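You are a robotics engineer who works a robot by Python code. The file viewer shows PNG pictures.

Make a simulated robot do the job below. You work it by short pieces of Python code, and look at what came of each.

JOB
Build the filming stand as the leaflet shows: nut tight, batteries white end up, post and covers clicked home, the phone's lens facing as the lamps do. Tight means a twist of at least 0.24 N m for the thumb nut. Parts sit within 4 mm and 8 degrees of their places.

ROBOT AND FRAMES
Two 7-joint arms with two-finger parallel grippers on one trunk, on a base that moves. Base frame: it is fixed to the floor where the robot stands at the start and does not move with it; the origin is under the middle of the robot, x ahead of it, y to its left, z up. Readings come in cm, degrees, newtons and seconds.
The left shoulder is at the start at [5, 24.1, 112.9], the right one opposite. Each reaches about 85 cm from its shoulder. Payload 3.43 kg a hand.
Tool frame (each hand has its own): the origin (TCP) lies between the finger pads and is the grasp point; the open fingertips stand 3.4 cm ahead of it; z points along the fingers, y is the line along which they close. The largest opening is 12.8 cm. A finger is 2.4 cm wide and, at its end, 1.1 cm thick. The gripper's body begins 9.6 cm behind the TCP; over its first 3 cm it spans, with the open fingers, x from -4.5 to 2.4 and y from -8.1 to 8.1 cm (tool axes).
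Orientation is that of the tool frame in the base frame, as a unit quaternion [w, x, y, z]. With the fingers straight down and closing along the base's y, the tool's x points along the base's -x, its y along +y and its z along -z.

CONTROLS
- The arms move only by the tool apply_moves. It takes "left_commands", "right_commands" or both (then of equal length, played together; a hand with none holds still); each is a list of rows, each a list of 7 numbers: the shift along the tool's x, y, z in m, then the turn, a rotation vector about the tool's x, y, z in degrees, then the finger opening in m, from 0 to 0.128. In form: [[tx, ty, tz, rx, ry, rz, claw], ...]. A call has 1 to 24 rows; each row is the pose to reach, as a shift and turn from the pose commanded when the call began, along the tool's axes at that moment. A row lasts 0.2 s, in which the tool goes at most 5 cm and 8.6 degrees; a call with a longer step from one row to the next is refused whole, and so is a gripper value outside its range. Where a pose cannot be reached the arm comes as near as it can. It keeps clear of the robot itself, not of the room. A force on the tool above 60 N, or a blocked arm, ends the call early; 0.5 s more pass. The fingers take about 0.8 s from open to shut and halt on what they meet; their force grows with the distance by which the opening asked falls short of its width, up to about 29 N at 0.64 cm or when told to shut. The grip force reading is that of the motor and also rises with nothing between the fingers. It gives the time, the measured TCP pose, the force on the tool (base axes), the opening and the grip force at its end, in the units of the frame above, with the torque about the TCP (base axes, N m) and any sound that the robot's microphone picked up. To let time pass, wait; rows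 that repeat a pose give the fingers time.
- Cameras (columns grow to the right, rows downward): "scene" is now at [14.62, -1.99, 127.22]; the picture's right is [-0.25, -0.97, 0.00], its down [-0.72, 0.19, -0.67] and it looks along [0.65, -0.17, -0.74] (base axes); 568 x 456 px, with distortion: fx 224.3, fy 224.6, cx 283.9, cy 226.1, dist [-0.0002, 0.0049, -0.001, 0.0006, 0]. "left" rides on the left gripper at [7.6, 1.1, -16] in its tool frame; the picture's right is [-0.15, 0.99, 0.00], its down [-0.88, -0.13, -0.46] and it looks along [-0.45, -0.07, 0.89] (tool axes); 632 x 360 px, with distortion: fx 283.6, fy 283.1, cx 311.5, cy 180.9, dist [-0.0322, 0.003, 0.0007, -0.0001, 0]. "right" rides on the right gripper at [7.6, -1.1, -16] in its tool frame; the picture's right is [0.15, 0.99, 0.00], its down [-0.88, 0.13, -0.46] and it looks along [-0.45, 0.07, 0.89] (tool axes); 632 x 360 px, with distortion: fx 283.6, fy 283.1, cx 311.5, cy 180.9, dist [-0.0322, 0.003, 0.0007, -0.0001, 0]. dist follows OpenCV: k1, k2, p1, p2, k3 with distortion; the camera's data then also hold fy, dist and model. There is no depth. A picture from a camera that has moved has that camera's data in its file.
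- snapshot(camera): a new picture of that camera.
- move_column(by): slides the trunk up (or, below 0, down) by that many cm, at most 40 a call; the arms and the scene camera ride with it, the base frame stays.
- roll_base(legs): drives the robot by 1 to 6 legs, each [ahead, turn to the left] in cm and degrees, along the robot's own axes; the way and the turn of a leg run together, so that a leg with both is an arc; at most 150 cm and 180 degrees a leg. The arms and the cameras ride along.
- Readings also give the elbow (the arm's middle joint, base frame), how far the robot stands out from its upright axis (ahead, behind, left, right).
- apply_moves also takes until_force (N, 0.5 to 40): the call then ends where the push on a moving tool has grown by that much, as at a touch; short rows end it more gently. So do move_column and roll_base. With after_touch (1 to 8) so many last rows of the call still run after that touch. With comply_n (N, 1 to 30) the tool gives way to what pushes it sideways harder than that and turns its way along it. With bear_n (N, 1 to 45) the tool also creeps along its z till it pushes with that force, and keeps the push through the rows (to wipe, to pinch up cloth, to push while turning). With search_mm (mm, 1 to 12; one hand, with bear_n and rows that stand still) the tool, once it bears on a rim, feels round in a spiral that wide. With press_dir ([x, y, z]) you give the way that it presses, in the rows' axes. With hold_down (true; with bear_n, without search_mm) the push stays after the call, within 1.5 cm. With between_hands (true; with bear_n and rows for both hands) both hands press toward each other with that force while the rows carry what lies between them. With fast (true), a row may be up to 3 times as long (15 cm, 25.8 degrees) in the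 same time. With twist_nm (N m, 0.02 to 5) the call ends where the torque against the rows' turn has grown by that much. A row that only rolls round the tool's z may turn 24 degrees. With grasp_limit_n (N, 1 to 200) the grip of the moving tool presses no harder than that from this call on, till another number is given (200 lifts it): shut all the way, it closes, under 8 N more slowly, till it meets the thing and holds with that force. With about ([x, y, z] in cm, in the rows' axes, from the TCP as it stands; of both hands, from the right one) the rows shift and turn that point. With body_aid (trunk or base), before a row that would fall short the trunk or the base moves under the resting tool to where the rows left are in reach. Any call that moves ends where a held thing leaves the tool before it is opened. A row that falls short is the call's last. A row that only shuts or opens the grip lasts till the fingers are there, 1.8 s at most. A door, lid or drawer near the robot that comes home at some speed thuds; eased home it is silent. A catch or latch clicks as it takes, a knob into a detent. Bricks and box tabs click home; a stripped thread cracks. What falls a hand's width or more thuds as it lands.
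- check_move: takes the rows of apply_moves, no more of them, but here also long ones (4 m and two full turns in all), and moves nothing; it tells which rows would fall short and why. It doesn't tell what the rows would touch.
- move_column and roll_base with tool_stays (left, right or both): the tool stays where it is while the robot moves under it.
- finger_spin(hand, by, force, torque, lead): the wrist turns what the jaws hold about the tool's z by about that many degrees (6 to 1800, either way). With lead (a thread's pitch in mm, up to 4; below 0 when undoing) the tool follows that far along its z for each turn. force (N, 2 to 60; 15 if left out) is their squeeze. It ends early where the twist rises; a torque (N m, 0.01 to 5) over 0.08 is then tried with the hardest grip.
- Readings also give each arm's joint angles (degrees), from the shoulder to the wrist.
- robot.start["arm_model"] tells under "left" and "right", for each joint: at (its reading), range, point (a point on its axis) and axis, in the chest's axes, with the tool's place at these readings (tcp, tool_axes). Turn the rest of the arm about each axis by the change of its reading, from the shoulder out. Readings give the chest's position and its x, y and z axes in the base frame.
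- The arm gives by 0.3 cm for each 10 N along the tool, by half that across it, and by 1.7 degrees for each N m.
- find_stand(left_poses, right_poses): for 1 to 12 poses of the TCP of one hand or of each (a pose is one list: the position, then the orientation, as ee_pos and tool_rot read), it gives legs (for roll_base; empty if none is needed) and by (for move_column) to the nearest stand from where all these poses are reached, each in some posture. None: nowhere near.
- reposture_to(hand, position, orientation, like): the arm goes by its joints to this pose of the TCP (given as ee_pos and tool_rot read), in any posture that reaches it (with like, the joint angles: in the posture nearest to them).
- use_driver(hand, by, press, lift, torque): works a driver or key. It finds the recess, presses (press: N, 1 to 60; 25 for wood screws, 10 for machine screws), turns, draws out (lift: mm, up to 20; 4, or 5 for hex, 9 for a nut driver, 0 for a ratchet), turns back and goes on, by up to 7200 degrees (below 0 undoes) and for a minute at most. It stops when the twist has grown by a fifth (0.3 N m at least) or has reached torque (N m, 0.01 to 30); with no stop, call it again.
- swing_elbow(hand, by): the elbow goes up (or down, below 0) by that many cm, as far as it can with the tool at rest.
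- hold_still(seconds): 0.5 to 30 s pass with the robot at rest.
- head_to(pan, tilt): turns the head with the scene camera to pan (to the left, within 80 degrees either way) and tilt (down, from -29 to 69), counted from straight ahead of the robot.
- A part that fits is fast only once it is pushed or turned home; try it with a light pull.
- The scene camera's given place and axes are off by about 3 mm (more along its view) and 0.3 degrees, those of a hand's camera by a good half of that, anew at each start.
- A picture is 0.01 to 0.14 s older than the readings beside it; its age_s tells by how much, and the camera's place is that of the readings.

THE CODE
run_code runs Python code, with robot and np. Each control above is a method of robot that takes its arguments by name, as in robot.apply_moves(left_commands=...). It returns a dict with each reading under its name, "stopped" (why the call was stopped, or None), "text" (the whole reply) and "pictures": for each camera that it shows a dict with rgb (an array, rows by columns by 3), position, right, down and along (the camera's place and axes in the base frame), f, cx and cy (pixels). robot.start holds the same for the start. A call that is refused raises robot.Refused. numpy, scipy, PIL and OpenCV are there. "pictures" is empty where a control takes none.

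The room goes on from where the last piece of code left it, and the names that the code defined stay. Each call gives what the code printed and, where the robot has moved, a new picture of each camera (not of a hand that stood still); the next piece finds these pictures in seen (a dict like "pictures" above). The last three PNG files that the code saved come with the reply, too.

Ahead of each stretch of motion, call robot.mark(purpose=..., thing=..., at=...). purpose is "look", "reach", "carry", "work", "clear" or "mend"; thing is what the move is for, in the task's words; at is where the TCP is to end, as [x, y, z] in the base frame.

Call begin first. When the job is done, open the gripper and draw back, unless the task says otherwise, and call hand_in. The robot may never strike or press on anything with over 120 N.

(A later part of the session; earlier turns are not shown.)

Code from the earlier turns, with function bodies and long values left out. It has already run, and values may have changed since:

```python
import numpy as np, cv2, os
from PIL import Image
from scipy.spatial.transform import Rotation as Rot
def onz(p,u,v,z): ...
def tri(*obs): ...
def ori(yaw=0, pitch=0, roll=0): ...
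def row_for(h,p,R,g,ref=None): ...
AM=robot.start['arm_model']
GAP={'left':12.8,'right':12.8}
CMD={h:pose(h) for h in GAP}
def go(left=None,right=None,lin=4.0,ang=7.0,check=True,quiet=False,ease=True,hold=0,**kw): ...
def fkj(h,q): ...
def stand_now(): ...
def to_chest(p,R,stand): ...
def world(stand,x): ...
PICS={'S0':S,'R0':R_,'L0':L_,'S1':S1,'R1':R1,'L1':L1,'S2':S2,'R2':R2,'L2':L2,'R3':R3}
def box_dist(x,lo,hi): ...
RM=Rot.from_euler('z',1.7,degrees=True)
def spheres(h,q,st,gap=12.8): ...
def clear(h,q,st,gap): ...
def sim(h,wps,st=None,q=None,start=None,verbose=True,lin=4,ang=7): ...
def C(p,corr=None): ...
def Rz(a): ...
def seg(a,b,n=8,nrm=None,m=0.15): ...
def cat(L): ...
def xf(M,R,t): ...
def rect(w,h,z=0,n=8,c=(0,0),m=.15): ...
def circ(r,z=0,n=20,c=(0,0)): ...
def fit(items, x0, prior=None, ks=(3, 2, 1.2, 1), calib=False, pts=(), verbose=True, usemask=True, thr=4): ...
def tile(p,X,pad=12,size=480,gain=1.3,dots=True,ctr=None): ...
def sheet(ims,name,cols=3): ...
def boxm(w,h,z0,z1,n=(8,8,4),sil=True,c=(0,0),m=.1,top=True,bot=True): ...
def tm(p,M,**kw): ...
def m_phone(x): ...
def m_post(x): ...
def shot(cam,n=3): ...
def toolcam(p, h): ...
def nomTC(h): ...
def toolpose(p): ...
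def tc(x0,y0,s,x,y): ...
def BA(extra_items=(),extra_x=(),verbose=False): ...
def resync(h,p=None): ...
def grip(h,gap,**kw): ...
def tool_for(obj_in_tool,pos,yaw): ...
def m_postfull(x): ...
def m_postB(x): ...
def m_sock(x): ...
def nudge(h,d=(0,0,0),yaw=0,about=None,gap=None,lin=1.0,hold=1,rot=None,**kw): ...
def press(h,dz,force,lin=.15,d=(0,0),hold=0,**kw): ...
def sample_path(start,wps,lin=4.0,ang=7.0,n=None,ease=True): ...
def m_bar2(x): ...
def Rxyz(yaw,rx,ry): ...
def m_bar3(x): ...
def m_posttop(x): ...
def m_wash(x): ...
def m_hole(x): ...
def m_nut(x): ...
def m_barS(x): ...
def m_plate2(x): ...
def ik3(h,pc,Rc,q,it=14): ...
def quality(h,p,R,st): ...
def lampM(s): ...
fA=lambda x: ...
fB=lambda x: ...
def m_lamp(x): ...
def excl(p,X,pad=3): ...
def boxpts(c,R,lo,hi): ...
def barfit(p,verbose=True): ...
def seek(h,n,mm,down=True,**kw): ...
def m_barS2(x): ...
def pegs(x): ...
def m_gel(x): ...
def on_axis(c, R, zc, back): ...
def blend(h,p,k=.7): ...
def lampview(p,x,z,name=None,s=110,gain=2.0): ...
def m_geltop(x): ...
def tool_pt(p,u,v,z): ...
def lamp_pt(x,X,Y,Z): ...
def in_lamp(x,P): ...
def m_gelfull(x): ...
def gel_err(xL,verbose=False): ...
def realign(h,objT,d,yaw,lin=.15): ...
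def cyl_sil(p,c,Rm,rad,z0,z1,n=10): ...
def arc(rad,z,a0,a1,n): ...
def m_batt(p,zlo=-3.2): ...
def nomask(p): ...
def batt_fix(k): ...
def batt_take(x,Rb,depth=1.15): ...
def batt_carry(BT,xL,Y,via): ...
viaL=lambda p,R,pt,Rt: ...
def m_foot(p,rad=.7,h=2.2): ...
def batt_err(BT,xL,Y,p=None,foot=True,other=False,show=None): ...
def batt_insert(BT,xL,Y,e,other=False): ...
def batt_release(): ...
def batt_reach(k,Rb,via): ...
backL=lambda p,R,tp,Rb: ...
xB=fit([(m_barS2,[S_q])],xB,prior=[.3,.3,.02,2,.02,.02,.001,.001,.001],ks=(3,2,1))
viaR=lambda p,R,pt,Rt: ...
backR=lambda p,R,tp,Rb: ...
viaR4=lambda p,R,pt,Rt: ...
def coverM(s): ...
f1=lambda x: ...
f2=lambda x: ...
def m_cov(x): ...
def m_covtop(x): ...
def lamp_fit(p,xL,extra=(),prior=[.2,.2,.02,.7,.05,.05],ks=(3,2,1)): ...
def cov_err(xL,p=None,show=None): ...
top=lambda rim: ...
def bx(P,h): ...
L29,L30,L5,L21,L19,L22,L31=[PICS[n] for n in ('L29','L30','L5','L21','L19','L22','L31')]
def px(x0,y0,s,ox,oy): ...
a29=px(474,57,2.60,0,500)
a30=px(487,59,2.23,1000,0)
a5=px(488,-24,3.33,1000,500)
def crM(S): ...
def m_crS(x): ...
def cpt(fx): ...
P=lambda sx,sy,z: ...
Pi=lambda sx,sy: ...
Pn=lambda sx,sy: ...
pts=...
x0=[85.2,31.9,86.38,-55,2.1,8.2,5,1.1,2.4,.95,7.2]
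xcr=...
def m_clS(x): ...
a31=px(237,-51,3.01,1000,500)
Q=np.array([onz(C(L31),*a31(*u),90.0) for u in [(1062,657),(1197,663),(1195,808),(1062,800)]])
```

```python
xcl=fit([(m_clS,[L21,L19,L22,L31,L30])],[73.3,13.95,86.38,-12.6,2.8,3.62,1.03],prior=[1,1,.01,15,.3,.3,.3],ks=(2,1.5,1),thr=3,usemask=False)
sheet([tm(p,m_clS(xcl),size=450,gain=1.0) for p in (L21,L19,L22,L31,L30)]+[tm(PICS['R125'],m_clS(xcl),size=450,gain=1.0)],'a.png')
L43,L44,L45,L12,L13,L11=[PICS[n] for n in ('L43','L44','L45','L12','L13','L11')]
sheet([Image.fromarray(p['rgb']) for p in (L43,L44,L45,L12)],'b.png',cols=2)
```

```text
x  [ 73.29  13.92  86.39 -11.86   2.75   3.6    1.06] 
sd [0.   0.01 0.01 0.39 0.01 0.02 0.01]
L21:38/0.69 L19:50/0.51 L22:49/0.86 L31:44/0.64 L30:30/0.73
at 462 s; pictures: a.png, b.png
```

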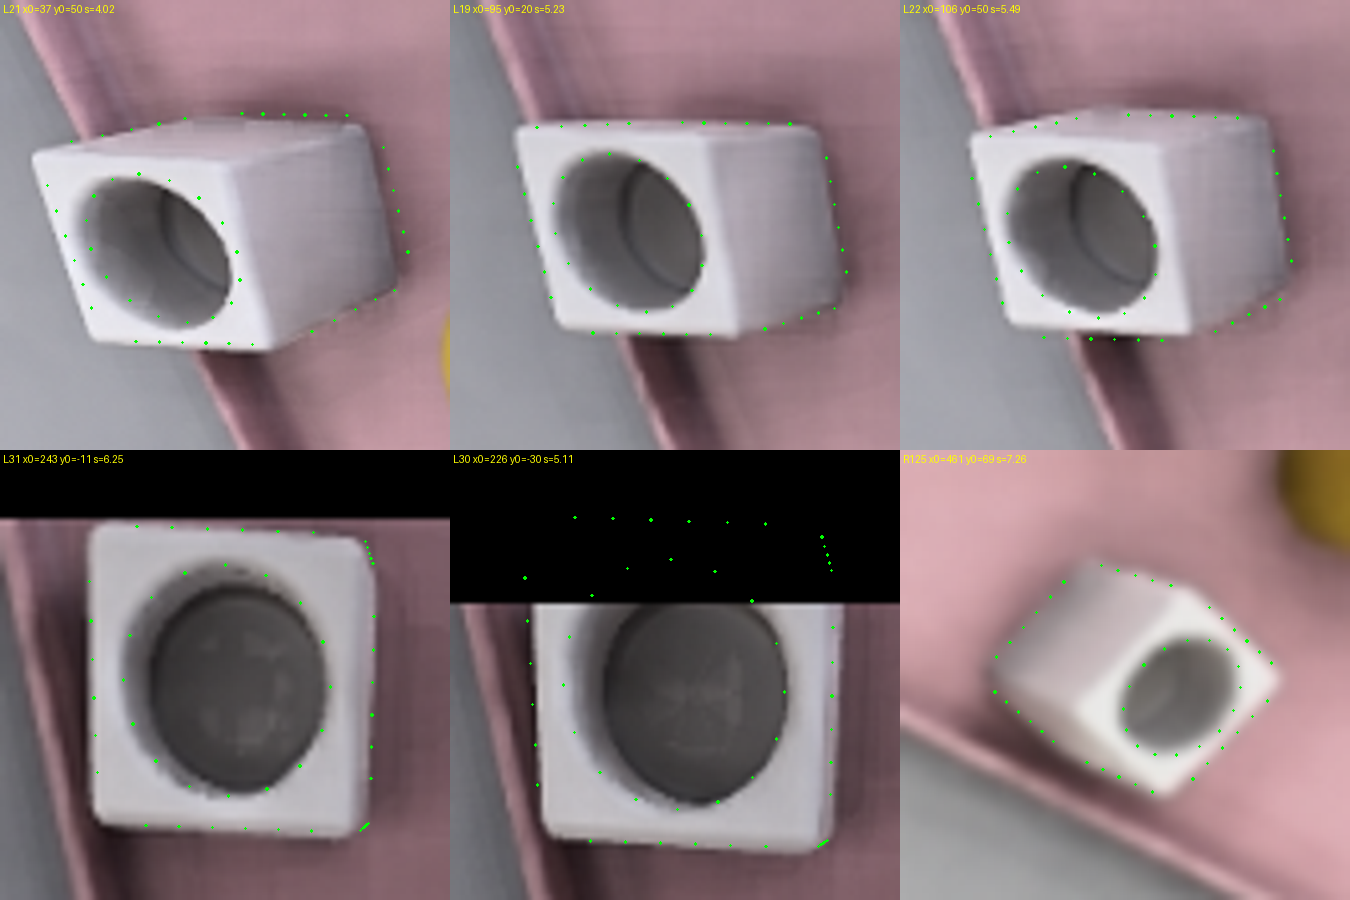

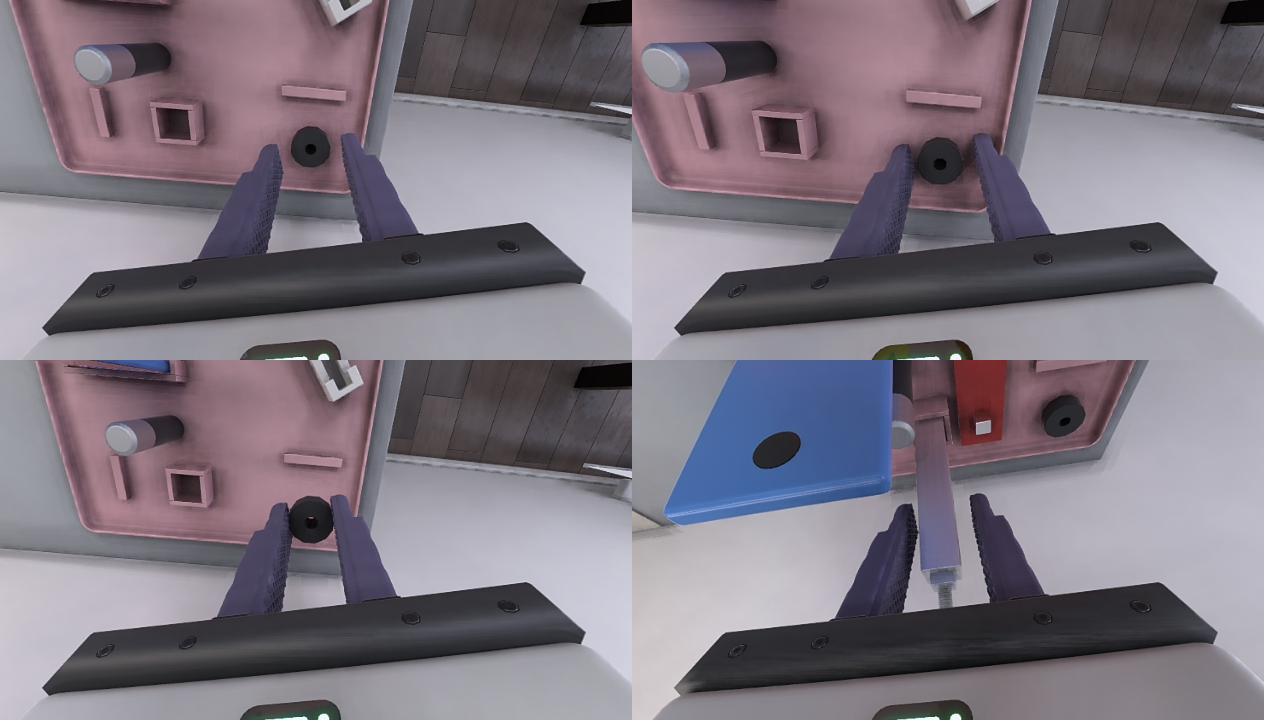

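```python
print(tri((C(L43),93,64),(C(L44),667-632,69),(C(L45),121,438-360),(C(L12),900,433-360) if False else (C(L12),900-632,433-360)))
print(onz(C(L43),158,57,86.38),onz(C(L45),172,428-360,86.38),onz(C(L44),760-632,58,86.38))
def m_micS(p):
    def f(x): # x,y,z0, H, r head, r body, z of the head's start, r top
        M1,a,b=cyl_sil(p,np.r_[x[:2],x[2]+x[3]],np.eye(3),x[4],x[6]+.3,x[3]-.3,6)
        M2,a2,b2=cyl_sil(p,np.r_[x[:2],x[2]],np.eye(3),x[5],.3,x[6]-.8,8)
        return xf(cat([M1,M2,arc(x[4],x[6],a-b+.3,a+b-.3,7),arc(x[5],0.02,a2-b2+.3,a2+b2-.3,7),circ(x[7],x[3],12)]),np.eye(3),x[:3])
    return f
```

```text
(array([92.11, 20.46, 93.83]), [0.05, 0.05, 0.11, 0.2])
[92.26 20.27 86.38] [92.27 20.17 86.38] [92.23 20.11 86.38]
at 462 s; pictures: none, as the robot has not moved
```

```python
xm=fit([(m_micS(p),[p]) for p in (L43,L44,L45)],[92.1,20.5,86.38,7.45,.97,.95,5.0,.75],prior=[1,1,.01,.5,.3,.3,.7,.2],ks=(5,3,2,1),thr=3,usemask=False)
def m_foamS(p):
    def f(x): # x,y,z0,H,r,corner radius
        # silhouette of a cylinder with rounded top edge
        c=np.array(x[:3]); o=C(p)['position']-c; M1,a,b=cyl_sil(p,c+[0,0,x[3]/2],np.eye(3),x[4],.6,x[3]-x[5],5)
        L=[M1]; 
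        for an in np.linspace(a+b+.15,a+2*np.pi-b-.15,12):
            er=np.array([np.cos(an),np.sin(an),0]); ctr=er*(x[4]-x[5])+[0,0,x[3]-x[5]]; v=o-ctr
            A,B=v@er,v[2]; th=np.arctan2(B,A)-np.arccos(x[5]/np.hypot(A,B)); n=er*np.cos(th)+np.array([0,0,np.sin(th)])
            L.append(((ctr+x[5]*n)[None],np.array([[-np.sin(an),np.cos(an),0]]),np.zeros((1,2,3))))
        L.append(arc(x[4]-.1,0.1,a-b+.4,a+b-.4,7))
        return xf(cat(L),np.eye(3),c)
    return f
PF=[L21,L19,L22,L31,L30,PICS['R125']]
xfo=fit([(m_foamS(p),[p]) for p in PF],[76.3,19.4,86.38,3.6,1.8,.6],prior=[1,1,.01,1,.3,.2],ks=(8,5,3,2,1),thr=4,usemask=False)
sheet([tm(p,m_micS(p)(xm),size=450,gain=1.3) for p in (L43,L44,L45)]+[tm(p,m_foamS(p)(xfo),size=450,gain=1.0) for p in PF],'a.png')
```

```text
x  [92.19 20.24 86.38  7.24  1.02  0.99  5.02  0.95] 
sd [0.01 0.02 0.01 0.03 0.01 0.01 0.04 0.01]
L43:54/0.60 L44:50/0.79 L45:54/0.47
x  [76.03 19.39 86.41  4.29  1.89  0.51] 
sd [0.   0.01 0.03 0.12 0.   0.15]
L21:20/0.97 L19:29/0.53 L22:28/0.71 L31:29/0.59 L30:25/0.81 R125:29/0.31
at 462 s; pictures: a.png
```

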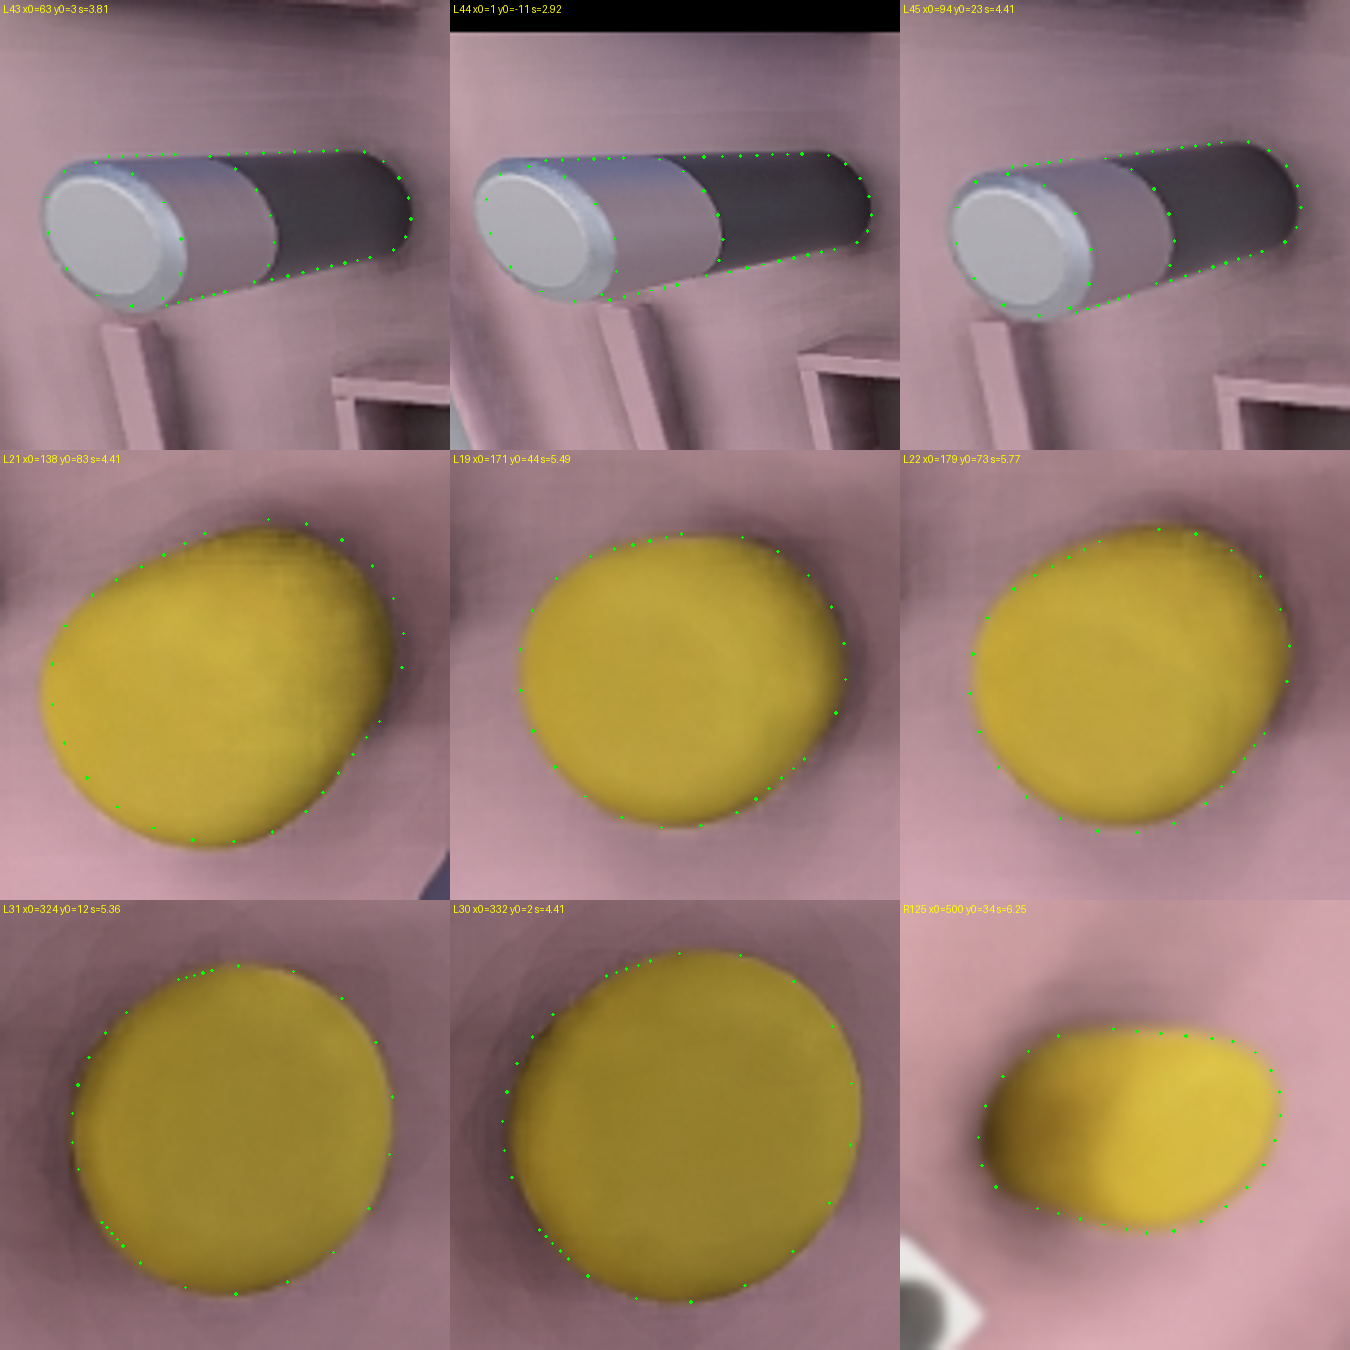

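```python
import time
def q2(h,p,R,st,gap=5):
    pc,Rc=to_chest(p,R,st); best=(-99,None,None)
    for q3s in ([-95,-115,-135],[-75,-55,-35]):
        q=np.array([100,45,-95,95,-80,80,-30.])
        for q3 in q3s:
            q[2]=q3; q1,ok,pts=ik3(h,pc,Rc,q,it=18)
            if not ok: continue
            q=q1; qq=q.copy(); qq[6]=(qq[6]+180)%360-180
            m=np.minimum(qq-AM[h]['rng'][:,0],AM[h]['rng'][:,1]-qq); m[3]=min(144-qq[3],qq[3]-18)
            X,r=spheres(h,qq,st,gap); Y=RM.apply(X); sh=(box_dist(Y,[79.7,-70,128.6],[110,60,132])-r).min()
            hd=world(st,[9,0,12]); hc=(np.linalg.norm(X-hd,axis=1)-r-13).min()
            tb=(X[:5,2]-r[:5]-86).min()
            s=min(m.min(),3*sh,3*hc,2*tb)
            if s>best[0]: best=(s,qq,(round(sh),round(hc),int(m.argmin())+1))
    return best
PEG=pegs(xB); print(PEG)
st0=stand_now()
def table(h,st,name,pick,psis,place,psip,pitches):
    print(name,h)
    for pt in pitches:
        print('  pitch',pt,'pick',{round(s):round(min(q2(h,np.array(P),ori(s,pt),st)[0] for P in pick)) for s in psis},'place',{round(s):round(min(q2(h,np.array(P),ori(s,pt),st)[0] for P in place)) for s in psip})
t0=time.time()
pl=PEG['l']; prr_=PEG['r']
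table('left',st0,'cradle',[[85.6,32.3,90.3],[85.6,32.3,95]],[32.8],[pl+[0,0,106],pl+[0,0,110]],[-76.8,103.2],[0,15,30])
table('left',st0,'clip',[[73.3,13.9,91]],[-12,-102,78],[prr_+[0,0,107],prr_+[0,0,111]],[13.2,-76.8],[0,15,30])
table('right',st0,'clip',[[73.3,13.9,91]],[-12,78],[prr_+[0,0,107],prr_+[0,0,111]],[13.2,-76.8,103],[0,15,30])
print(time.time()-t0)
```

```text
{'L': array([50.13,  4.48,  0.  ]), 'l': array([52.01, -3.51,  0.  ]), 'r': array([ 55.04, -16.38,   0.  ]), 'R': array([ 56.92, -24.37,   0.  ])}
cradle left
  pitch 0 pick {33: -99} place {-77: 9, 103: 11}
  pitch 15 pick {33: 19} place {-77: 13, 103: 0}
  pitch 30 pick {33: 28} place {-77: 8, 103: -14}
clip left
  pitch 0 pick {-12: 30, -102: 30, 78: 30} place {13: -19, -77: -19}
  pitch 15 pick {-12: 39, -102: 34, 78: 21} place {13: -19, -77: -3}
  pitch 30 pick {-12: 35, -102: 40, 78: 11} place {13: -22, -77: 8}
clip right
  pitch 0 pick {-12: 24, 78: 12} place {13: 13, -77: 13, 103: 13}
  pitch 15 pick {-12: 27, 78: 12} place {13: 1, -77: 11, 103: 17}
  pitch 30 pick {-12: 27, 78: 14} place {13: -11, -77: 10, 103: 22}
2.1683666706085205
at 462 s; pictures: none, as the robot has not moved
```

```python
t0=time.time()
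table('left',st0,'phone',[[87.6,18,99],[87.6,18,103]],[-3,-93],[pl+[0,0,116],pl+[0,0,121]],[13.2,-76.8],[20,35,50,65])
table('right',st0,'phone',[[87.6,18,99],[87.6,18,103]],[-3,87],[pl+[0,0,116],pl+[0,0,121]],[13.2,103.2],[35,50,65])
table('left',st0,'mic',[[92.2,20.2,93]],[-45,-20,0,20],[prr_+[0,0,110.5],prr_+[0,0,114]],[-60,-30,0,-110],[0,15,30,45])
table('right',st0,'mic',[[92.2,20.2,93]],[0,30,50],[prr_+[0,0,110.5],prr_+[0,0,114]],[0,30,60,90],[30,45,60])
table('left',st0,'foam',[[76,19.4,90.5]],[-45,-20,0,20],[prr_+[0,0,112],prr_+[0,0,117]],[-60,-30,0,-110],[0,15,30,45])
table('right',st0,'foam',[[76,19.4,90.5]],[0,30,50],[prr_+[0,0,112],prr_+[0,0,117]],[0,30,60,90],[15,30,45])
print(time.time()-t0)
```

```text
phone left
  pitch 20 pick {-3: -3, -93: -99} place {13: 0, -77: 8}
  pitch 35 pick {-3: 13, -93: -99} place {13: -9, -77: 4}
  pitch 50 pick {-3: 30, -93: -99} place {13: -17, -77: 2}
  pitch 65 pick {-3: 5, -93: -99} place {13: -35, -77: 2}
phone right
  pitch 35 pick {-3: 13, 87: -99} place {13: -5, 103: 17}
  pitch 50 pick {-3: 18, 87: -99} place {13: -16, 103: 17}
  pitch 65 pick {-3: 14, 87: -99} place {13: -26, 103: 17}
mic left
  pitch 0 pick {-45: -99, -20: -99, 0: -99, 20: -99} place {-60: -21, -30: -22, 0: -21, -110: -22}
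  pitch 15 pick {-45: -99, -20: -99, 0: -99, 20: -99} place {-60: -4, -30: -8, 0: -16, -110: -5}
  pitch 30 pick {-45: -9, -20: 1, 0: 21, 20: 6} place {-60: 5, -30: -4, 0: -16, -110: 6}
  pitch 45 pick {-45: 25, -20: 29, 0: 32, 20: 24} place {-60: 6, -30: -5, 0: -19, -110: 15}
mic right
  pitch 30 pick {0: -99, 30: -99, 50: -99} place {0: -9, 30: -4, 60: 1, 90: 19}
  pitch 45 pick {0: -4, 30: 20, 50: 13} place {0: -21, 30: -12, 60: 5, 90: 21}
  pitch 60 pick {0: 6, 30: 13, 50: 25} place {0: -30, 30: -16, 60: 5, 90: 25}
foam left
  pitch 0 pick {-45: 5, -20: 16, 0: 32, 20: 32} place {-60: -26, -30: -26, 0: -26, -110: -26}
  pitch 15 pick {-45: 5, -20: 31, 0: 41, 20: 36} place {-60: -4, -30: -9, 0: -17, -110: -6}
  pitch 30 pick {-45: 5, -20: 41, 0: 34, 20: 33} place {-60: 5, -30: -4, 0: -16, -110: 5}
  pitch 45 pick {-45: 17, -20: 16, 0: 16, 20: 25} place {-60: 4, -30: -4, 0: -20, -110: 14}
foam right
  pitch 15 pick {0: 16, 30: 22, 50: 9} place {0: 5, 30: 7, 60: -3, 90: 18}
  pitch 30 pick {0: 20, 30: 30, 50: 27} place {0: -7, 30: -3, 60: -2, 90: 20}
  pitch 45 pick {0: 17, 30: 21, 50: 30} place {0: -19, 30: -11, 60: 5, 90: 22}
7.299213886260986
at 462 s; pictures: none, as the robot has not moved
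```

```python
t0=time.time()
def phone_score(h,st,opts=((-3,13.2,25),(-3,13.2,32),(-3,13.2,40),(-93,-76.8,35),(-93,-76.8,50))):
    out=[]
    for a,b,pt in opts:
        s1=min(q2(h,np.array(P),ori(a,pt),st)[0] for P in ([87.6,18,99],[87.6,18,103]))
        s2=min(q2(h,P,ori(b,pt),st)[0] for P in (pl+[0,0,116],pl+[0,0,121])) if s1>-20 else -99
        out.append((round(s1),round(s2)))
    return out
for hd in (-55,-42,-25,5,25,40):
    for z in (113,121.3,131):
        st=(20.4,7.6,z,hd); h='left' if hd<10 else 'right'
        print(hd,z,h,phone_score(h,st), phone_score('right',st)[:3] if hd==5 else '')
print(time.time()-t0)
```

```text
-55 113 left [(1, -6), (9, -10), (15, -12), (5, 3), (17, -7)] 
-55 121.3 left [(1, -7), (9, -9), (14, -11), (5, -11), (14, -22)] 
-55 131 left [(1, 1), (9, -5), (12, -10), (2, -24), (6, -33)] 
-42 113 left [(1, -8), (9, -11), (19, -13), (5, 5), (17, -3)] 
-42 121.3 left [(1, -9), (9, -11), (19, -13), (5, -4), (16, -15)] 
-42 131 left [(1, -2), (9, -7), (15, -11), (-2, -14), (7, -23)] 
-25 113 left [(1, -7), (9, -10), (19, -11), (5, 2), (18, 0)] 
-25 121.3 left [(1, -8), (9, -9), (19, -11), (5, 3), (17, -4)] 
-25 131 left [(1, -3), (9, -7), (19, -10), (5, 0), (16, -9)] 
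5 113 left [(1, 0), (9, -5), (19, -10), (-99, -99), (-99, -99)] [(-99, -99), (8, 4), (14, 1)]
5 121.3 left [(1, -3), (9, -8), (19, -12), (-99, -99), (-99, -99)] [(-1, 3), (9, -2), (15, -8)]
5 131 left [(1, -5), (9, -9), (19, -15), (-99, -99), (-99, -99)] [(-99, -99), (7, -12), (11, -18)]
25 113 right [(1, 3), (9, 2), (19, -2), (-99, -99), (-99, -99)] 
25 121.3 right [(1, -8), (9, -12), (19, -17), (-99, -99), (-99, -99)] 
25 131 right [(1, -22), (9, -27), (19, -32), (-99, -99), (-99, -99)] 
40 113 right [(1, -8), (9, -9), (19, -8), (-99, -99), (-99, -99)] 
40 121.3 right [(1, -12), (9, -16), (18, -19), (-99, -99), (-99, -99)] 
40 131 right [(1, -30), (9, -34), (14, -36), (-99, -99), (-99, -99)] 
11.503724813461304
at 462 s; pictures: none, as the robot has not moved
```

```python
for z in (113,121.3,129):
  st=(20.45,7.58,z,5.2)
  for pt in (10,15,20,25):
    print(z,pt,[ (lambda o:(round(o[0]),o[2]))(q2('left',np.array(P),ori(s,pt),st,gap=8)) for P,s in (([87.6,18,94.8],-3),([87.6,18,99],-3),(pl+[0,0,112.3],13.2),(pl+[0,0,116.5],13.2))])
def chk(h,wps):
    path=sample_path((*CMD[h],GAP[h]),wps,4,7); idx=sorted(set(np.round(np.linspace(0,len(path)-1,min(len(path),24))).astype(int)))
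    return robot.check_move(**{h+'_commands':[row_for(h,*path[i],ref=CMD[h]) for i in idx]})['text']
for pt in (15,20):
    print(pt,chk('left',[(np.array([70,25,103.]),ori(20,pt),9),(np.array([87.6,18,94.8]),ori(-3,pt),9),(np.array([87.6,18,99]),ori(-3,pt),9),(np.array([70,12,102.]),ori(5,pt),9),(np.array([60,2,116.5]),ori(10,pt),9),(pl+[0,0,116.5],ori(13.2,pt),9),(pl+[0,0,112.3],ori(13.2,pt),9)]))
```

```text
113 10 [(-99, None), (-99, None), (7, (25, 2, 2)), (8, (25, 3, 2))]
113 15 [(12, (6, 12, 4)), (7, (2, 11, 4)), (4, (25, 1, 2)), (7, (26, 2, 2))]
113 20 [(21, (7, 15, 2)), (9, (3, 12, 3)), (1, (25, 0, 2)), (3, (27, 1, 2))]
113 25 [(24, (8, 17, 2)), (12, (4, 16, 2)), (-2, (26, -1, 2)), (0, (28, 0, 2))]
121.3 10 [(-99, None), (-99, None), (8, (21, 3, 2)), (6, (23, 2, 2))]
121.3 15 [(12, (6, 15, 4)), (7, (2, 13, 3)), (4, (21, 1, 2)), (4, (23, 1, 2))]
121.3 20 [(21, (7, 17, 2)), (9, (3, 14, 3)), (0, (22, 0, 2)), (1, (23, 0, 2))]
121.3 25 [(24, (8, 18, 2)), (12, (4, 17, 2)), (-3, (22, -1, 6)), (-3, (24, -1, 2))]
129 10 [(-99, None), (-99, None), (8, (24, 3, 2)), (7, (21, 3, 2))]
129 15 [(0, (6, 15, 4)), (7, (2, 14, 4)), (4, (24, 1, 2)), (5, (21, 2, 6))]
129 20 [(19, (7, 18, 4)), (9, (3, 15, 3)), (1, (25, 0, 2)), (2, (21, 1, 6))]
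129 25 [(24, (8, 19, 2)), (12, (4, 19, 2)), (-2, (25, -1, 2)), (-3, (21, 0, 6))]
15 every row is in reach
20 left hand would fall short: row 23, 24 (row 23: the arm would meet the robot's body; short by 0.6 cm and 1.0 degrees; no clear posture reaches the last pose from here; it does with the base -10.0 cm ahead and 0.0 to the left; it does with the tool turned by [-12.0, 8.0, -4.0] degrees about the base axes; with body_aid the robot looks for a place from which the rows are in reach)
at 462 s; pictures: scene
```

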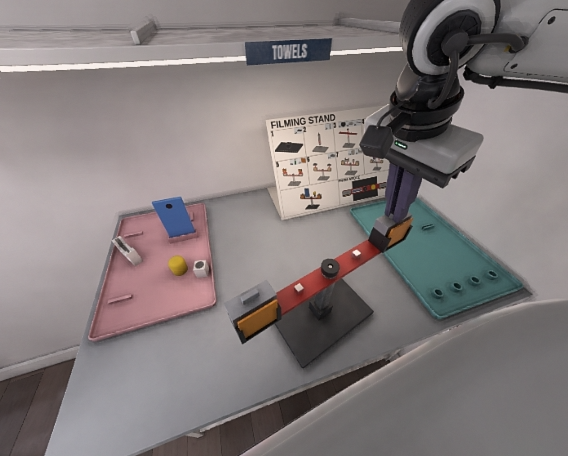

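```python
OBS={}
def set_obs(name,c,yaw,lo,hi): OBS[name]=(np.array(c,float),Rz(yaw),np.array(lo,float),np.array(hi,float))
def stand_obs():
    c=np.r_[xB[:2],0]
    set_obs('lampL',c,xB[3],[-2.3,11.4,102],[1.5,18.2,109.6]); set_obs('lampR',c,xB[3],[-2.3,-18.2,102],[1.5,-11.4,109.6]); set_obs('bar',c,xB[3],[-1.8,-18,101],[1.8,18,104.2])
stand_obs()
set_obs('phone',[87.58,17.95,0],-3,[-.4,-3.5,86],[.4,3.5,101]); set_obs('mic',[92.19,20.24,0],0,[-1,-1,86],[1,1,93.9]); set_obs('foam',[76.03,19.39,0],0,[-1.7,-1.7,86],[1.7,1.7,90.7]); set_obs('cradle',[85.63,32.31,0],-57.2,[-1.1,-4,86],[1.1,4,91.4])
_clear0=clear if '_clear0' not in globals() else _clear0
def clear(h,q,st,gap):
    out=_clear0(h,q,st,gap); X,r=spheres(h,q,st,gap)
    _,_,pts,_=fkj(h,q); U=np.array([world(st,pts[1]+(pts[3]-pts[1])*t) for t in (.5,.75)]); X=np.r_[X,U]; r=np.r_[r,6.5,6.5]
    for k,(c,Rm,lo,hi) in OBS.items():
        d=box_dist((X-c)@Rm,lo,hi)-r; out[k]=(float(d.min()),int(d.argmin()))
    d=np.linalg.norm(X[:-2]-world(st,[9,0,12]),axis=1)-r[:-2]-13; out['head']=(float(d.min()),int(d.argmin()))
    return out
Rcl=ori(xcl[3],0); gcl=np.r_[xcl[:2],91.3]
p,R=CMD['right']
wcl=[(p-R.apply([0,0,2.8]),R,2.0),(np.array([62,-15,114.]),ori(-65,11),2.0),(np.array([69,0,107.]),ori(-35,4),4.2),(gcl+[-.5,-1,8],Rcl,4.2),(gcl+[0,0,4],Rcl,4.2)]
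q,last=sim('right',wcl); print(chk('right',wcl))
q,last=sim('right',[(gcl,Rcl,4.2)],q=q,start=last)
Rp=ori(13.2,0); hp=PEG['r']+[0,0,107.1+3.2]
q,last=sim('right',[(gcl+[0,-.3,4],Rcl,2.7),(np.array([66,-1,105.]),ori(0,0),2.7),(np.array([60,-11,111.]),ori(10,0),2.7),(hp+[0,0,.8],Rp,2.7),(hp,Rp,2.7)],q=q,start=last)
q,last=sim('right',[(hp-[0,0,3.2],Rp,2.7)],q=q,start=last)
```

```text
right rows 15 err 0.00 margin 5 (j6) q [  97.    1. -107.   61.  -76.   79. -105.] elbow [ 58. -12. 124.] 
    {'shelf': (4.4, 'row', 11, 'part', 4), 'wall': (10.6, 'row', 0, 'part', 0), 'lampR': (1.2, 'row', 0, 'part', 11), 'bar': (6.5, 'row', 2, 'part', 11), 'phone': (10.4, 'row', 14, 'part', 9), 'foam': (1.3, 'row', 14, 'part', 14)}
every row is in reach
right rows 2 err 0.00 margin 23 (j2) q [  93.   -0. -109.   59.  -78.   75. -105.] elbow [ 58. -11. 122.] 
    {'shelf': (9.0, 'row', 0, 'part', 4), 'lampL': (11.0, 'row', 1, 'part', 1), 'lampR': (9.0, 'row', 1, 'part', 0), 'bar': (11.3, 'row', 1, 'part', 18), 'phone': (8.9, 'row', 1, 'part', 9), 'foam': (0.0, 'row', 0, 'part', 14)}
right rows 14 err 0.02 margin 15 (j6) q [ 123.   68.  -99.  128.  -67.   99. -127.] elbow [ 42. -43. 128.] 
    {'shelf': (5.4, 'row', 3, 'part', 4), 'wall': (10.2, 'row', 13, 'part', 0), 'lampL': (10.1, 'row', 5, 'part', 10), 'lampR': (1.6, 'row', 13, 'part', 11), 'bar': (2.4, 'row', 13, 'part', 11), 'phone': (9.6, 'row', 0, 'part', 9), 'foam': (0.6, 'row', 0, 'part', 14)}
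right rows 1 err 0.00 margin 13 (j4) q [ 120.   69. -102.  131.  -72.   95. -126.] elbow [ 42. -43. 127.] 
    {'wall': (9.9, 'row', 0, 'part', 0), 'lampR': (1.6, 'row', 0, 'part', 11), 'bar': (-0.8, 'row', 0, 'part', 14)}
at 462 s; pictures: scene
```

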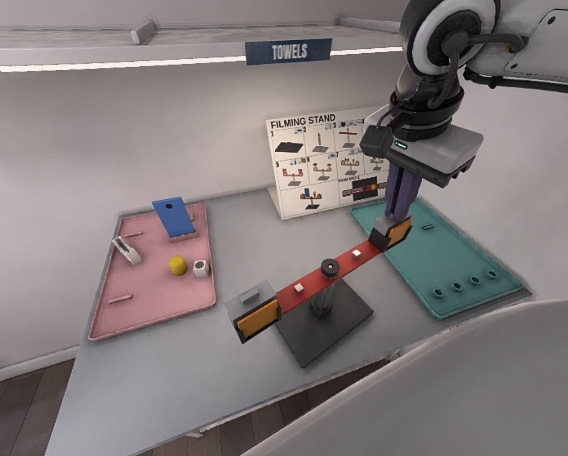

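```python
robot.mark(purpose='clear',thing='right cover',at=[56.6,-22.8,114.6])
r=grip('right',2.0)
p,R=CMD['right']
robot.mark(purpose='reach',thing='white microphone clip',at=[float(v) for v in gcl])
wcl=[(p-R.apply([0,0,2.8]),R,2.0),(np.array([62,-15,113.5]),ori(-65,11),2.0),(np.array([68.5,0,105.]),ori(-35,4),3.9),(gcl+[-.5,-1.5,7],Rcl,3.9),(gcl+[0,0,3.5],Rcl,3.9)]
r=go(right=wcl,hold=3)
pa=shot('right',3)
xc1=fit([(m_clS,[pa])],xcl,prior=[.4,.4,.02,3,.03,.03,.03],ks=(4,3,2,1),thr=3)
print(toolpose(pa)[0],CMD['right'][0])
sheet([tm(pa,m_clS(xc1),size=700,gain=1.0)],'c2.png')
```

```text
t 462.7 stopped=None
 right p=[56.67, -23.52, 112.02] ypr=[-78.1  16.    0.1] F=[0.6, 0.3, 0.1] M=[0.01, 0.04, -0.01] gap=1.99 gf=0.1 elbow=[40.34, -42.93, 130.71] q=[137.2, 66.9, -114.0, 127.1, -74.8, 107.8, -41.2]
  [left_mean force]: [0.04, 0.16, 0.25]
  [right_mean force]: [-0.16, -0.23, -0.4]
  [right joints allow a turn about the tool's z of]: [210.0, -130.0]
  [stops so far]: 1
t 466.4 stopped=None
 right p=[73.47, 14.0, 95.07] ypr=[-12.1  -0.4   0.1] F=[-0.3, 0.2, -0.4] M=[-0.02, 0.02, 0.01] gap=3.93 gf=0.2 elbow=[58.22, -11.4, 124.03] q=[95.3, 0.3, -105.7, 59.9, -77.1, 79.3, -105.1]
  [left_mean force]: [0.04, -0.02, 0.15]
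  [right_mean force]: [0.01, 0.26, -0.23]
  [right joints allow a turn about the tool's z of]: [290.0, -60.0]
  [stops so far]: 1
x  [ 73.2   13.94  86.38 -13.07   2.75   3.56   1.06] 
sd [0.02 0.01 0.02 0.77 0.02 0.06 0.01]
R141:50/0.39
[73.32 14.08 95.01] [73.29 13.92 94.8 ]
at 466 s; pictures: scene, right, c2.png
```

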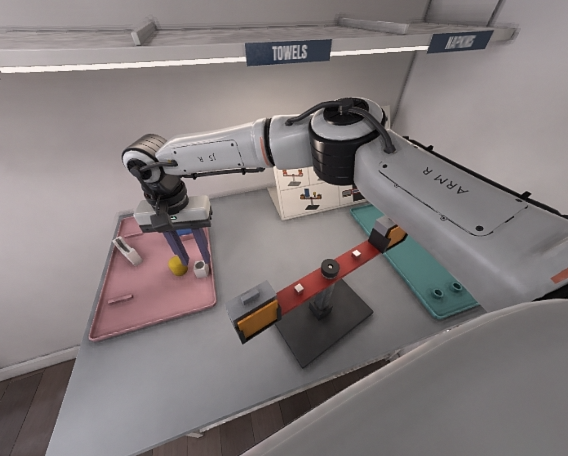

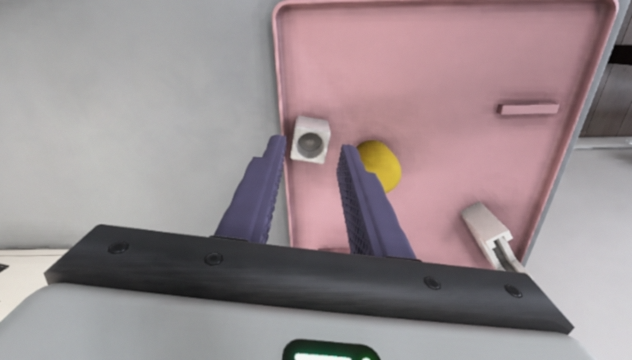

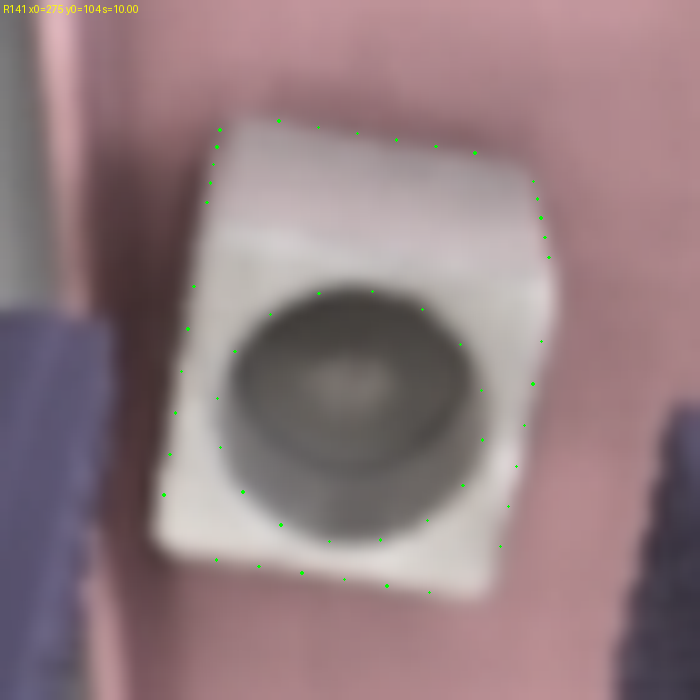

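```python
resync('right',pa)
Rcl=ori(-12.5,0); gcl=np.r_[xc1[:2]+[0,0.02],91.25]
r=go(right=[(gcl,Rcl,3.9)],lin=1.5,check=False,hold=1,quiet=True)
r=grip('right',0.0)
pb=shot('right',3)
def m_clip(x): # centre of the bottom, yaw, rx, ry
    return xf(cat([boxm(2.75,2.75,0,3.58,(6,6,5),m=.18),circ(1.06,3.58,16)]),Rxyz(*x[3:6]),x[:3])
xc2=fit([(m_clip,[pb])],[*xc1[:3],-12.5,0,0],prior=[.3,.3,.03,1,.3,.3],ks=(3,2,1),thr=3)
pr,Rr=toolpose(pb); print(pr,'clip in tool',Rr.inv().apply(xc2[:3]-pr),Rr.as_euler('ZYX',degrees=True))
sheet([tm(pb,m_clip(xc2),size=700,gain=1.0)],'c2.png')
```

```text
t 468.4 stopped=None
 right p=[73.35, 13.91, 91.38] ypr=[-12.4   0.1   0. ] F=[0.7, 0.1, -0.2] M=[-0.02, 0.04, 0.01] gap=2.73 gf=29.2 elbow=[58.28, -11.28, 121.76] q=[91.7, -0.2, -107.5, 59.2, -79.4, 75.9, -104.4]
  [left_mean force]: [0.01, 0.19, -0.16]
  [right_mean force]: [0.28, -0.15, -0.01]
  [right joints allow a turn about the tool's z of]: [290.0, -60.0]
  [stops so far]: 1
x  [ 73.22  13.97  86.38 -12.07  -0.11  -0.65] 
sd [0.02 0.02 0.03 0.68 0.29 0.32]
R142:32/0.29
[73.22 13.95 91.21] clip in tool [0.01 0.02 4.83] [ 167.5     0.03 -179.93]
at 468 s; pictures: scene, right, c2.png
```

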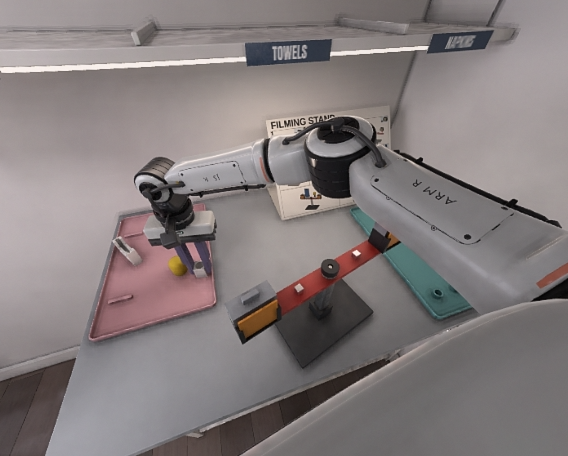

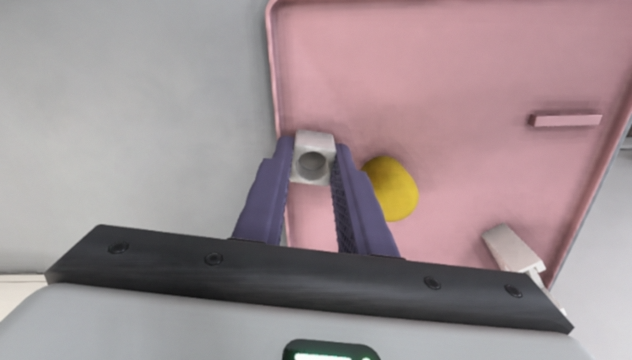

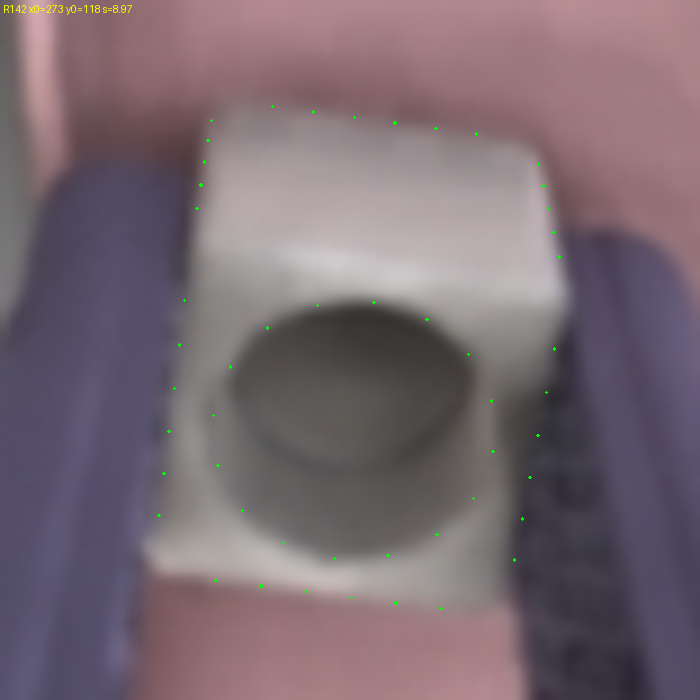

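```python
CLIP_T=(np.array([0.02,0.01,4.83]),Rr.inv()*Rot.from_euler('z',-12.4,degrees=True)); CMD['right']=(pr,Rr)
hp,Rp=tool_for(CLIP_T,PEG['r']+[0,0,104.4],13.2)
robot.mark(purpose='carry',thing='microphone clip to the inner right peg',at=[float(v) for v in hp])
w=[(pr+[-.2,-.4,3.5],Rr,0),(np.array([66.5,-1,104.]),ori(0,0),0),(np.array([60,-12,111.]),ori(10,0),0),(hp+[.6,-.2,1.2],Rp,0),(hp,Rp,0)]
sim('right',[(a,b,2.7) for a,b,c in w])
r=go(right=w,hold=3,lin=3.5)
pc=shot('right',3)
sheet([tm(pc,m_barS2(xB),size=900,gain=1.3,pad=0)],'c2.png')
```

```text
right rows 14 err 0.00 margin 15 (j4) q [ 120.   68.  -99.  129.  -69.   98. -126.] elbow [ 42. -43. 128.] 
    {'shelf': (6.0, 'row', 3, 'part', 4), 'wall': (10.1, 'row', 13, 'part', 0), 'lampL': (9.6, 'row', 5, 'part', 10), 'lampR': (1.3, 'row', 12, 'part', 11), 'bar': (1.3, 'row', 13, 'part', 14), 'phone': (9.7, 'row', 0, 'part', 9), 'foam': (1.5, 'row', 0, 'part', 14)}
t 472.3 stopped=None
 right p=[54.87, -16.52, 109.1] ypr=[13.1 -0.1  0.2] F=[0.0, -0.2, -0.1] M=[0.01, 0.04, 0.01] gap=2.74 gf=29.0 elbow=[41.61, -42.92, 127.81] q=[121.6, 68.7, -99.7, 129.6, -68.3, 97.8, -126.4]
  [left_mean force]: [0.22, -0.56, 0.19]
  [right_mean force]: [0.1, 0.03, -0.54]
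  [right joints allow a turn about the tool's z of]: [300.0, -40.0]
  [stops so far]: 1
at 472 s; pictures: scene, right, c2.png
```

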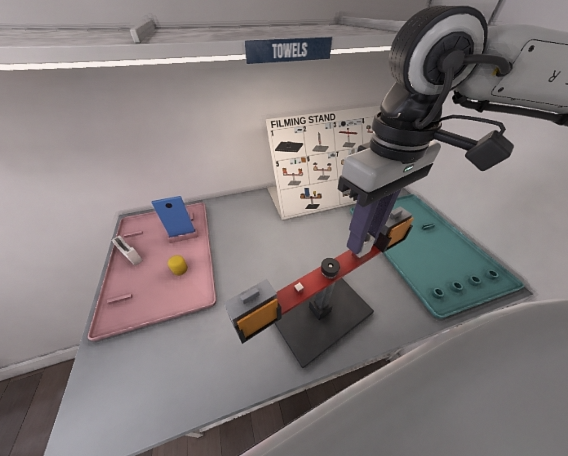

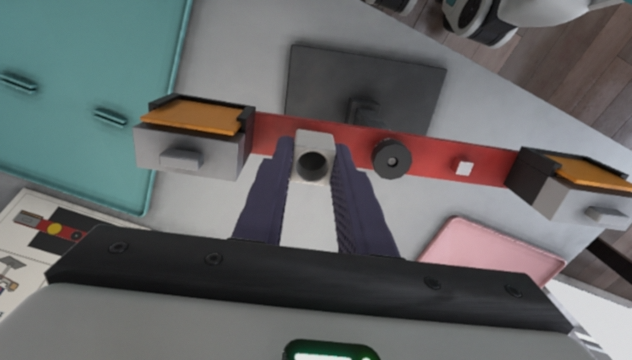

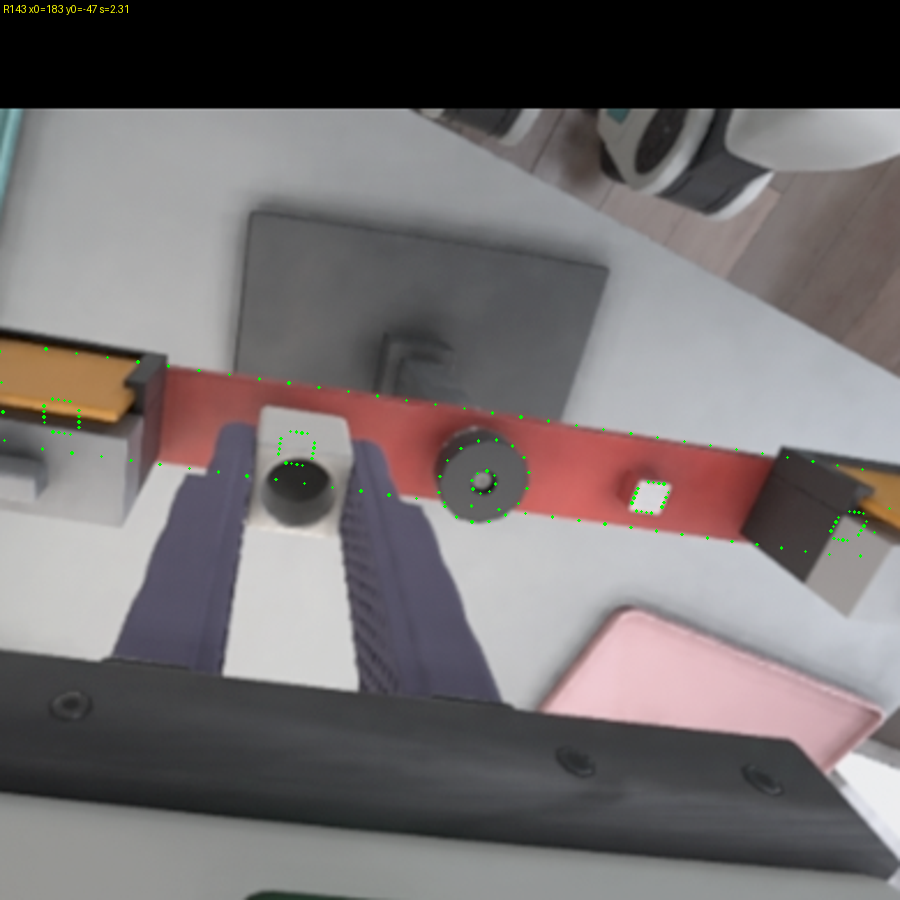

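```python
BARP={'l':True,'r':False}
def m_mid(x): # x,y,z,yaw,rx,ry in the bar's frame (Y along the bar)
    L=[boxm(3.6,22.0,-.65,0,(0,40,0),m=.02),circ(1.58,2.0,20),circ(.43,2.0,8)]
    for k,s in (('l',1),('r',-1)):
        if BARP[k]: L.append(rect(1.2,1.2,1.19,4,c=(0,s*6.61),m=.25))
    return xf(cat(L),Rxyz(*x[3:6]),x[:3])
def bar_fit(p,extra=(),x0=None,prior=[.3,.3,.03,.7,.05,.05],ks=(3,2,1),verbose=True):
    x0=np.r_[xB[:4],0,0] if x0 is None else x0; Rb=Rot.from_euler('z',x0[3],degrees=True)
    for s in (-1,1): excl(p,boxpts(x0[:3]+Rb.apply([0,s*14.82,0]),Rb,(-2.3,-3.3,0),(1.5,3.3,6.1)),pad=1)
    for X in extra: excl(p,X,pad=2)
    return fit([(m_mid,[p])],x0,prior=prior,ks=ks,thr=3,verbose=verbose)
def held(p,T):
    pr,Rr=toolpose(p); return pr+Rr.apply(T[0]),Rr*T[1]
def part_err(h,T,Y,lo,hi,p=None,show=None,extra=()):
    p=p or shot(h,3); CMD[h]=toolpose(p); c,Rc=held(p,T)
    x=bar_fit(p,[boxpts(c,Rc,lo,hi),*extra]); e=in_lamp(x,c)-[0,Y,0]
    print(p['name'],'part - seat',e,'ypr',Rc.as_euler('ZYX',degrees=True)-[x[3],0,0])
    if show: sheet([tm(p,m_mid(x),size=700,gain=1.3,pad=0),tile(shot('scene'),[c],pad=30,size=700,dots=False,gain=1.3)],show)
    return e,x
c,Rc=held(pc,CLIP_T)
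xc3=fit([(m_clip,[pc])],[*c,*Rc.as_euler('ZYX',degrees=True)[[0,2,1]]],prior=[.3,.3,.02,.5,.2,.2],ks=(2,1),thr=3); print(c)
clip_err=lambda **k: part_err('right',CLIP_T,-6.61,(-1.4,-1.4,0),(1.4,1.4,3.6),**k)
e,xb=clip_err(p=pc,show='c1.png')
```

```text
x  [ 54.81 -16.43 104.21  13.4    0.3    0.17] 
sd [0.01 0.02 0.03 0.43 0.19 0.18]
R143:34/0.43
[ 54.81 -16.43 104.19]
x  [ 53.49  -9.92 102.21  13.05  -0.01   0.01] 
sd [0.01 0.02 0.03 0.08 0.05 0.05]
R143:103/0.39
R143 part - seat [-0.19 -0.03  1.98] ypr [0.2  0.11 0.3 ]
at 472 s; pictures: c1.png
```

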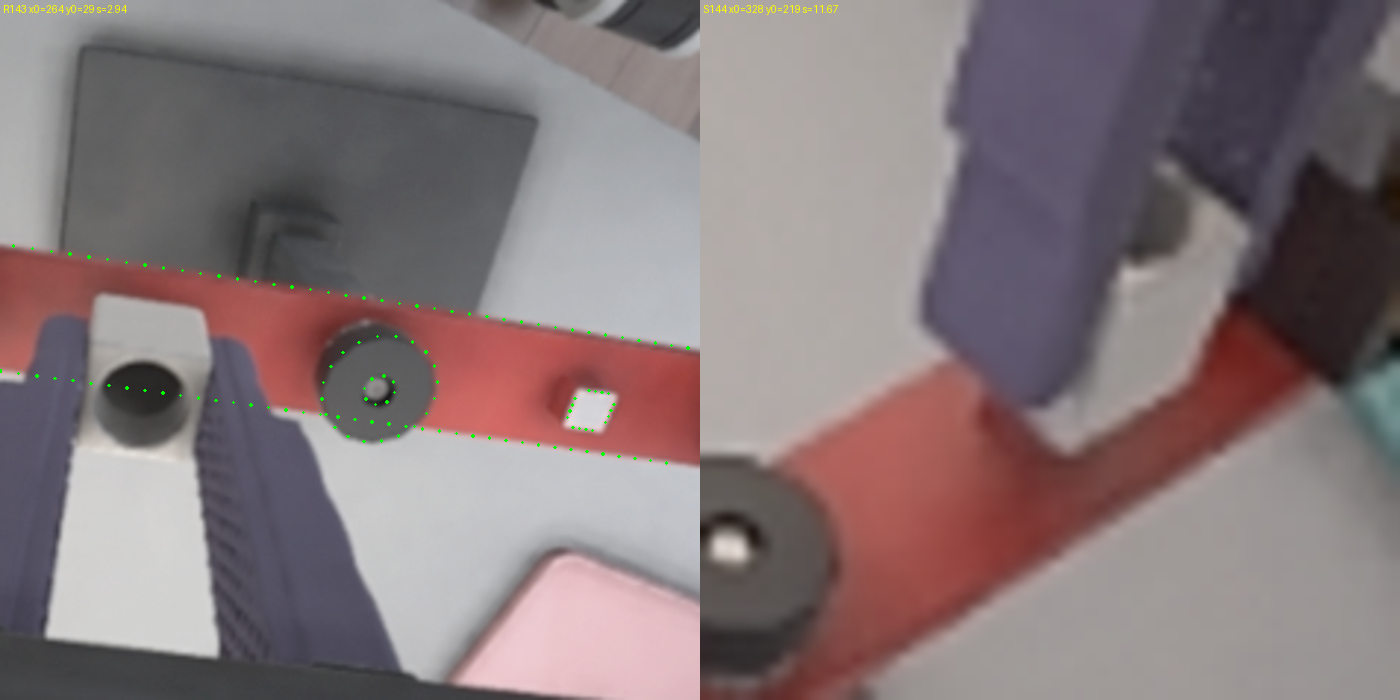

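```python
NUTZ=1.88
def m_mid(x):
    L=[boxm(3.6,22.0,-.65,0,(0,40,0),m=.02),circ(1.58,NUTZ,20),circ(.43,NUTZ,8)]
    for k,s in (('l',1),('r',-1)):
        if BARP[k]: L.append(rect(1.2,1.2,1.19,4,c=(0,s*6.61),m=.25))
    return xf(cat(L),Rxyz(*x[3:6]),x[:3])
e,xb=clip_err(p=pc)
d=Rz(xb[3])@np.array([0.13,-e[1]*.7,1.42-e[2]])
r=realign('right',CLIP_T,d,xb[3],lin=.2)
e,xb=clip_err()
```

```text
x  [ 53.49  -9.9  102.21  13.05  -0.01   0.01] 
sd [0.01 0.02 0.03 0.08 0.05 0.05]
R143:101/0.47
R143 part - seat [-0.19 -0.05  1.98] ypr [0.2  0.11 0.3 ]
x  [ 53.49 -10.02 102.2   13.02  -0.02   0.01] 
sd [0.01 0.03 0.04 0.08 0.05 0.05]
R145:102/0.46
R145 part - seat [ 0.14 -0.13  1.51] ypr [ 0.23 -0.22  0.1 ]
at 474 s; pictures: scene, right
```

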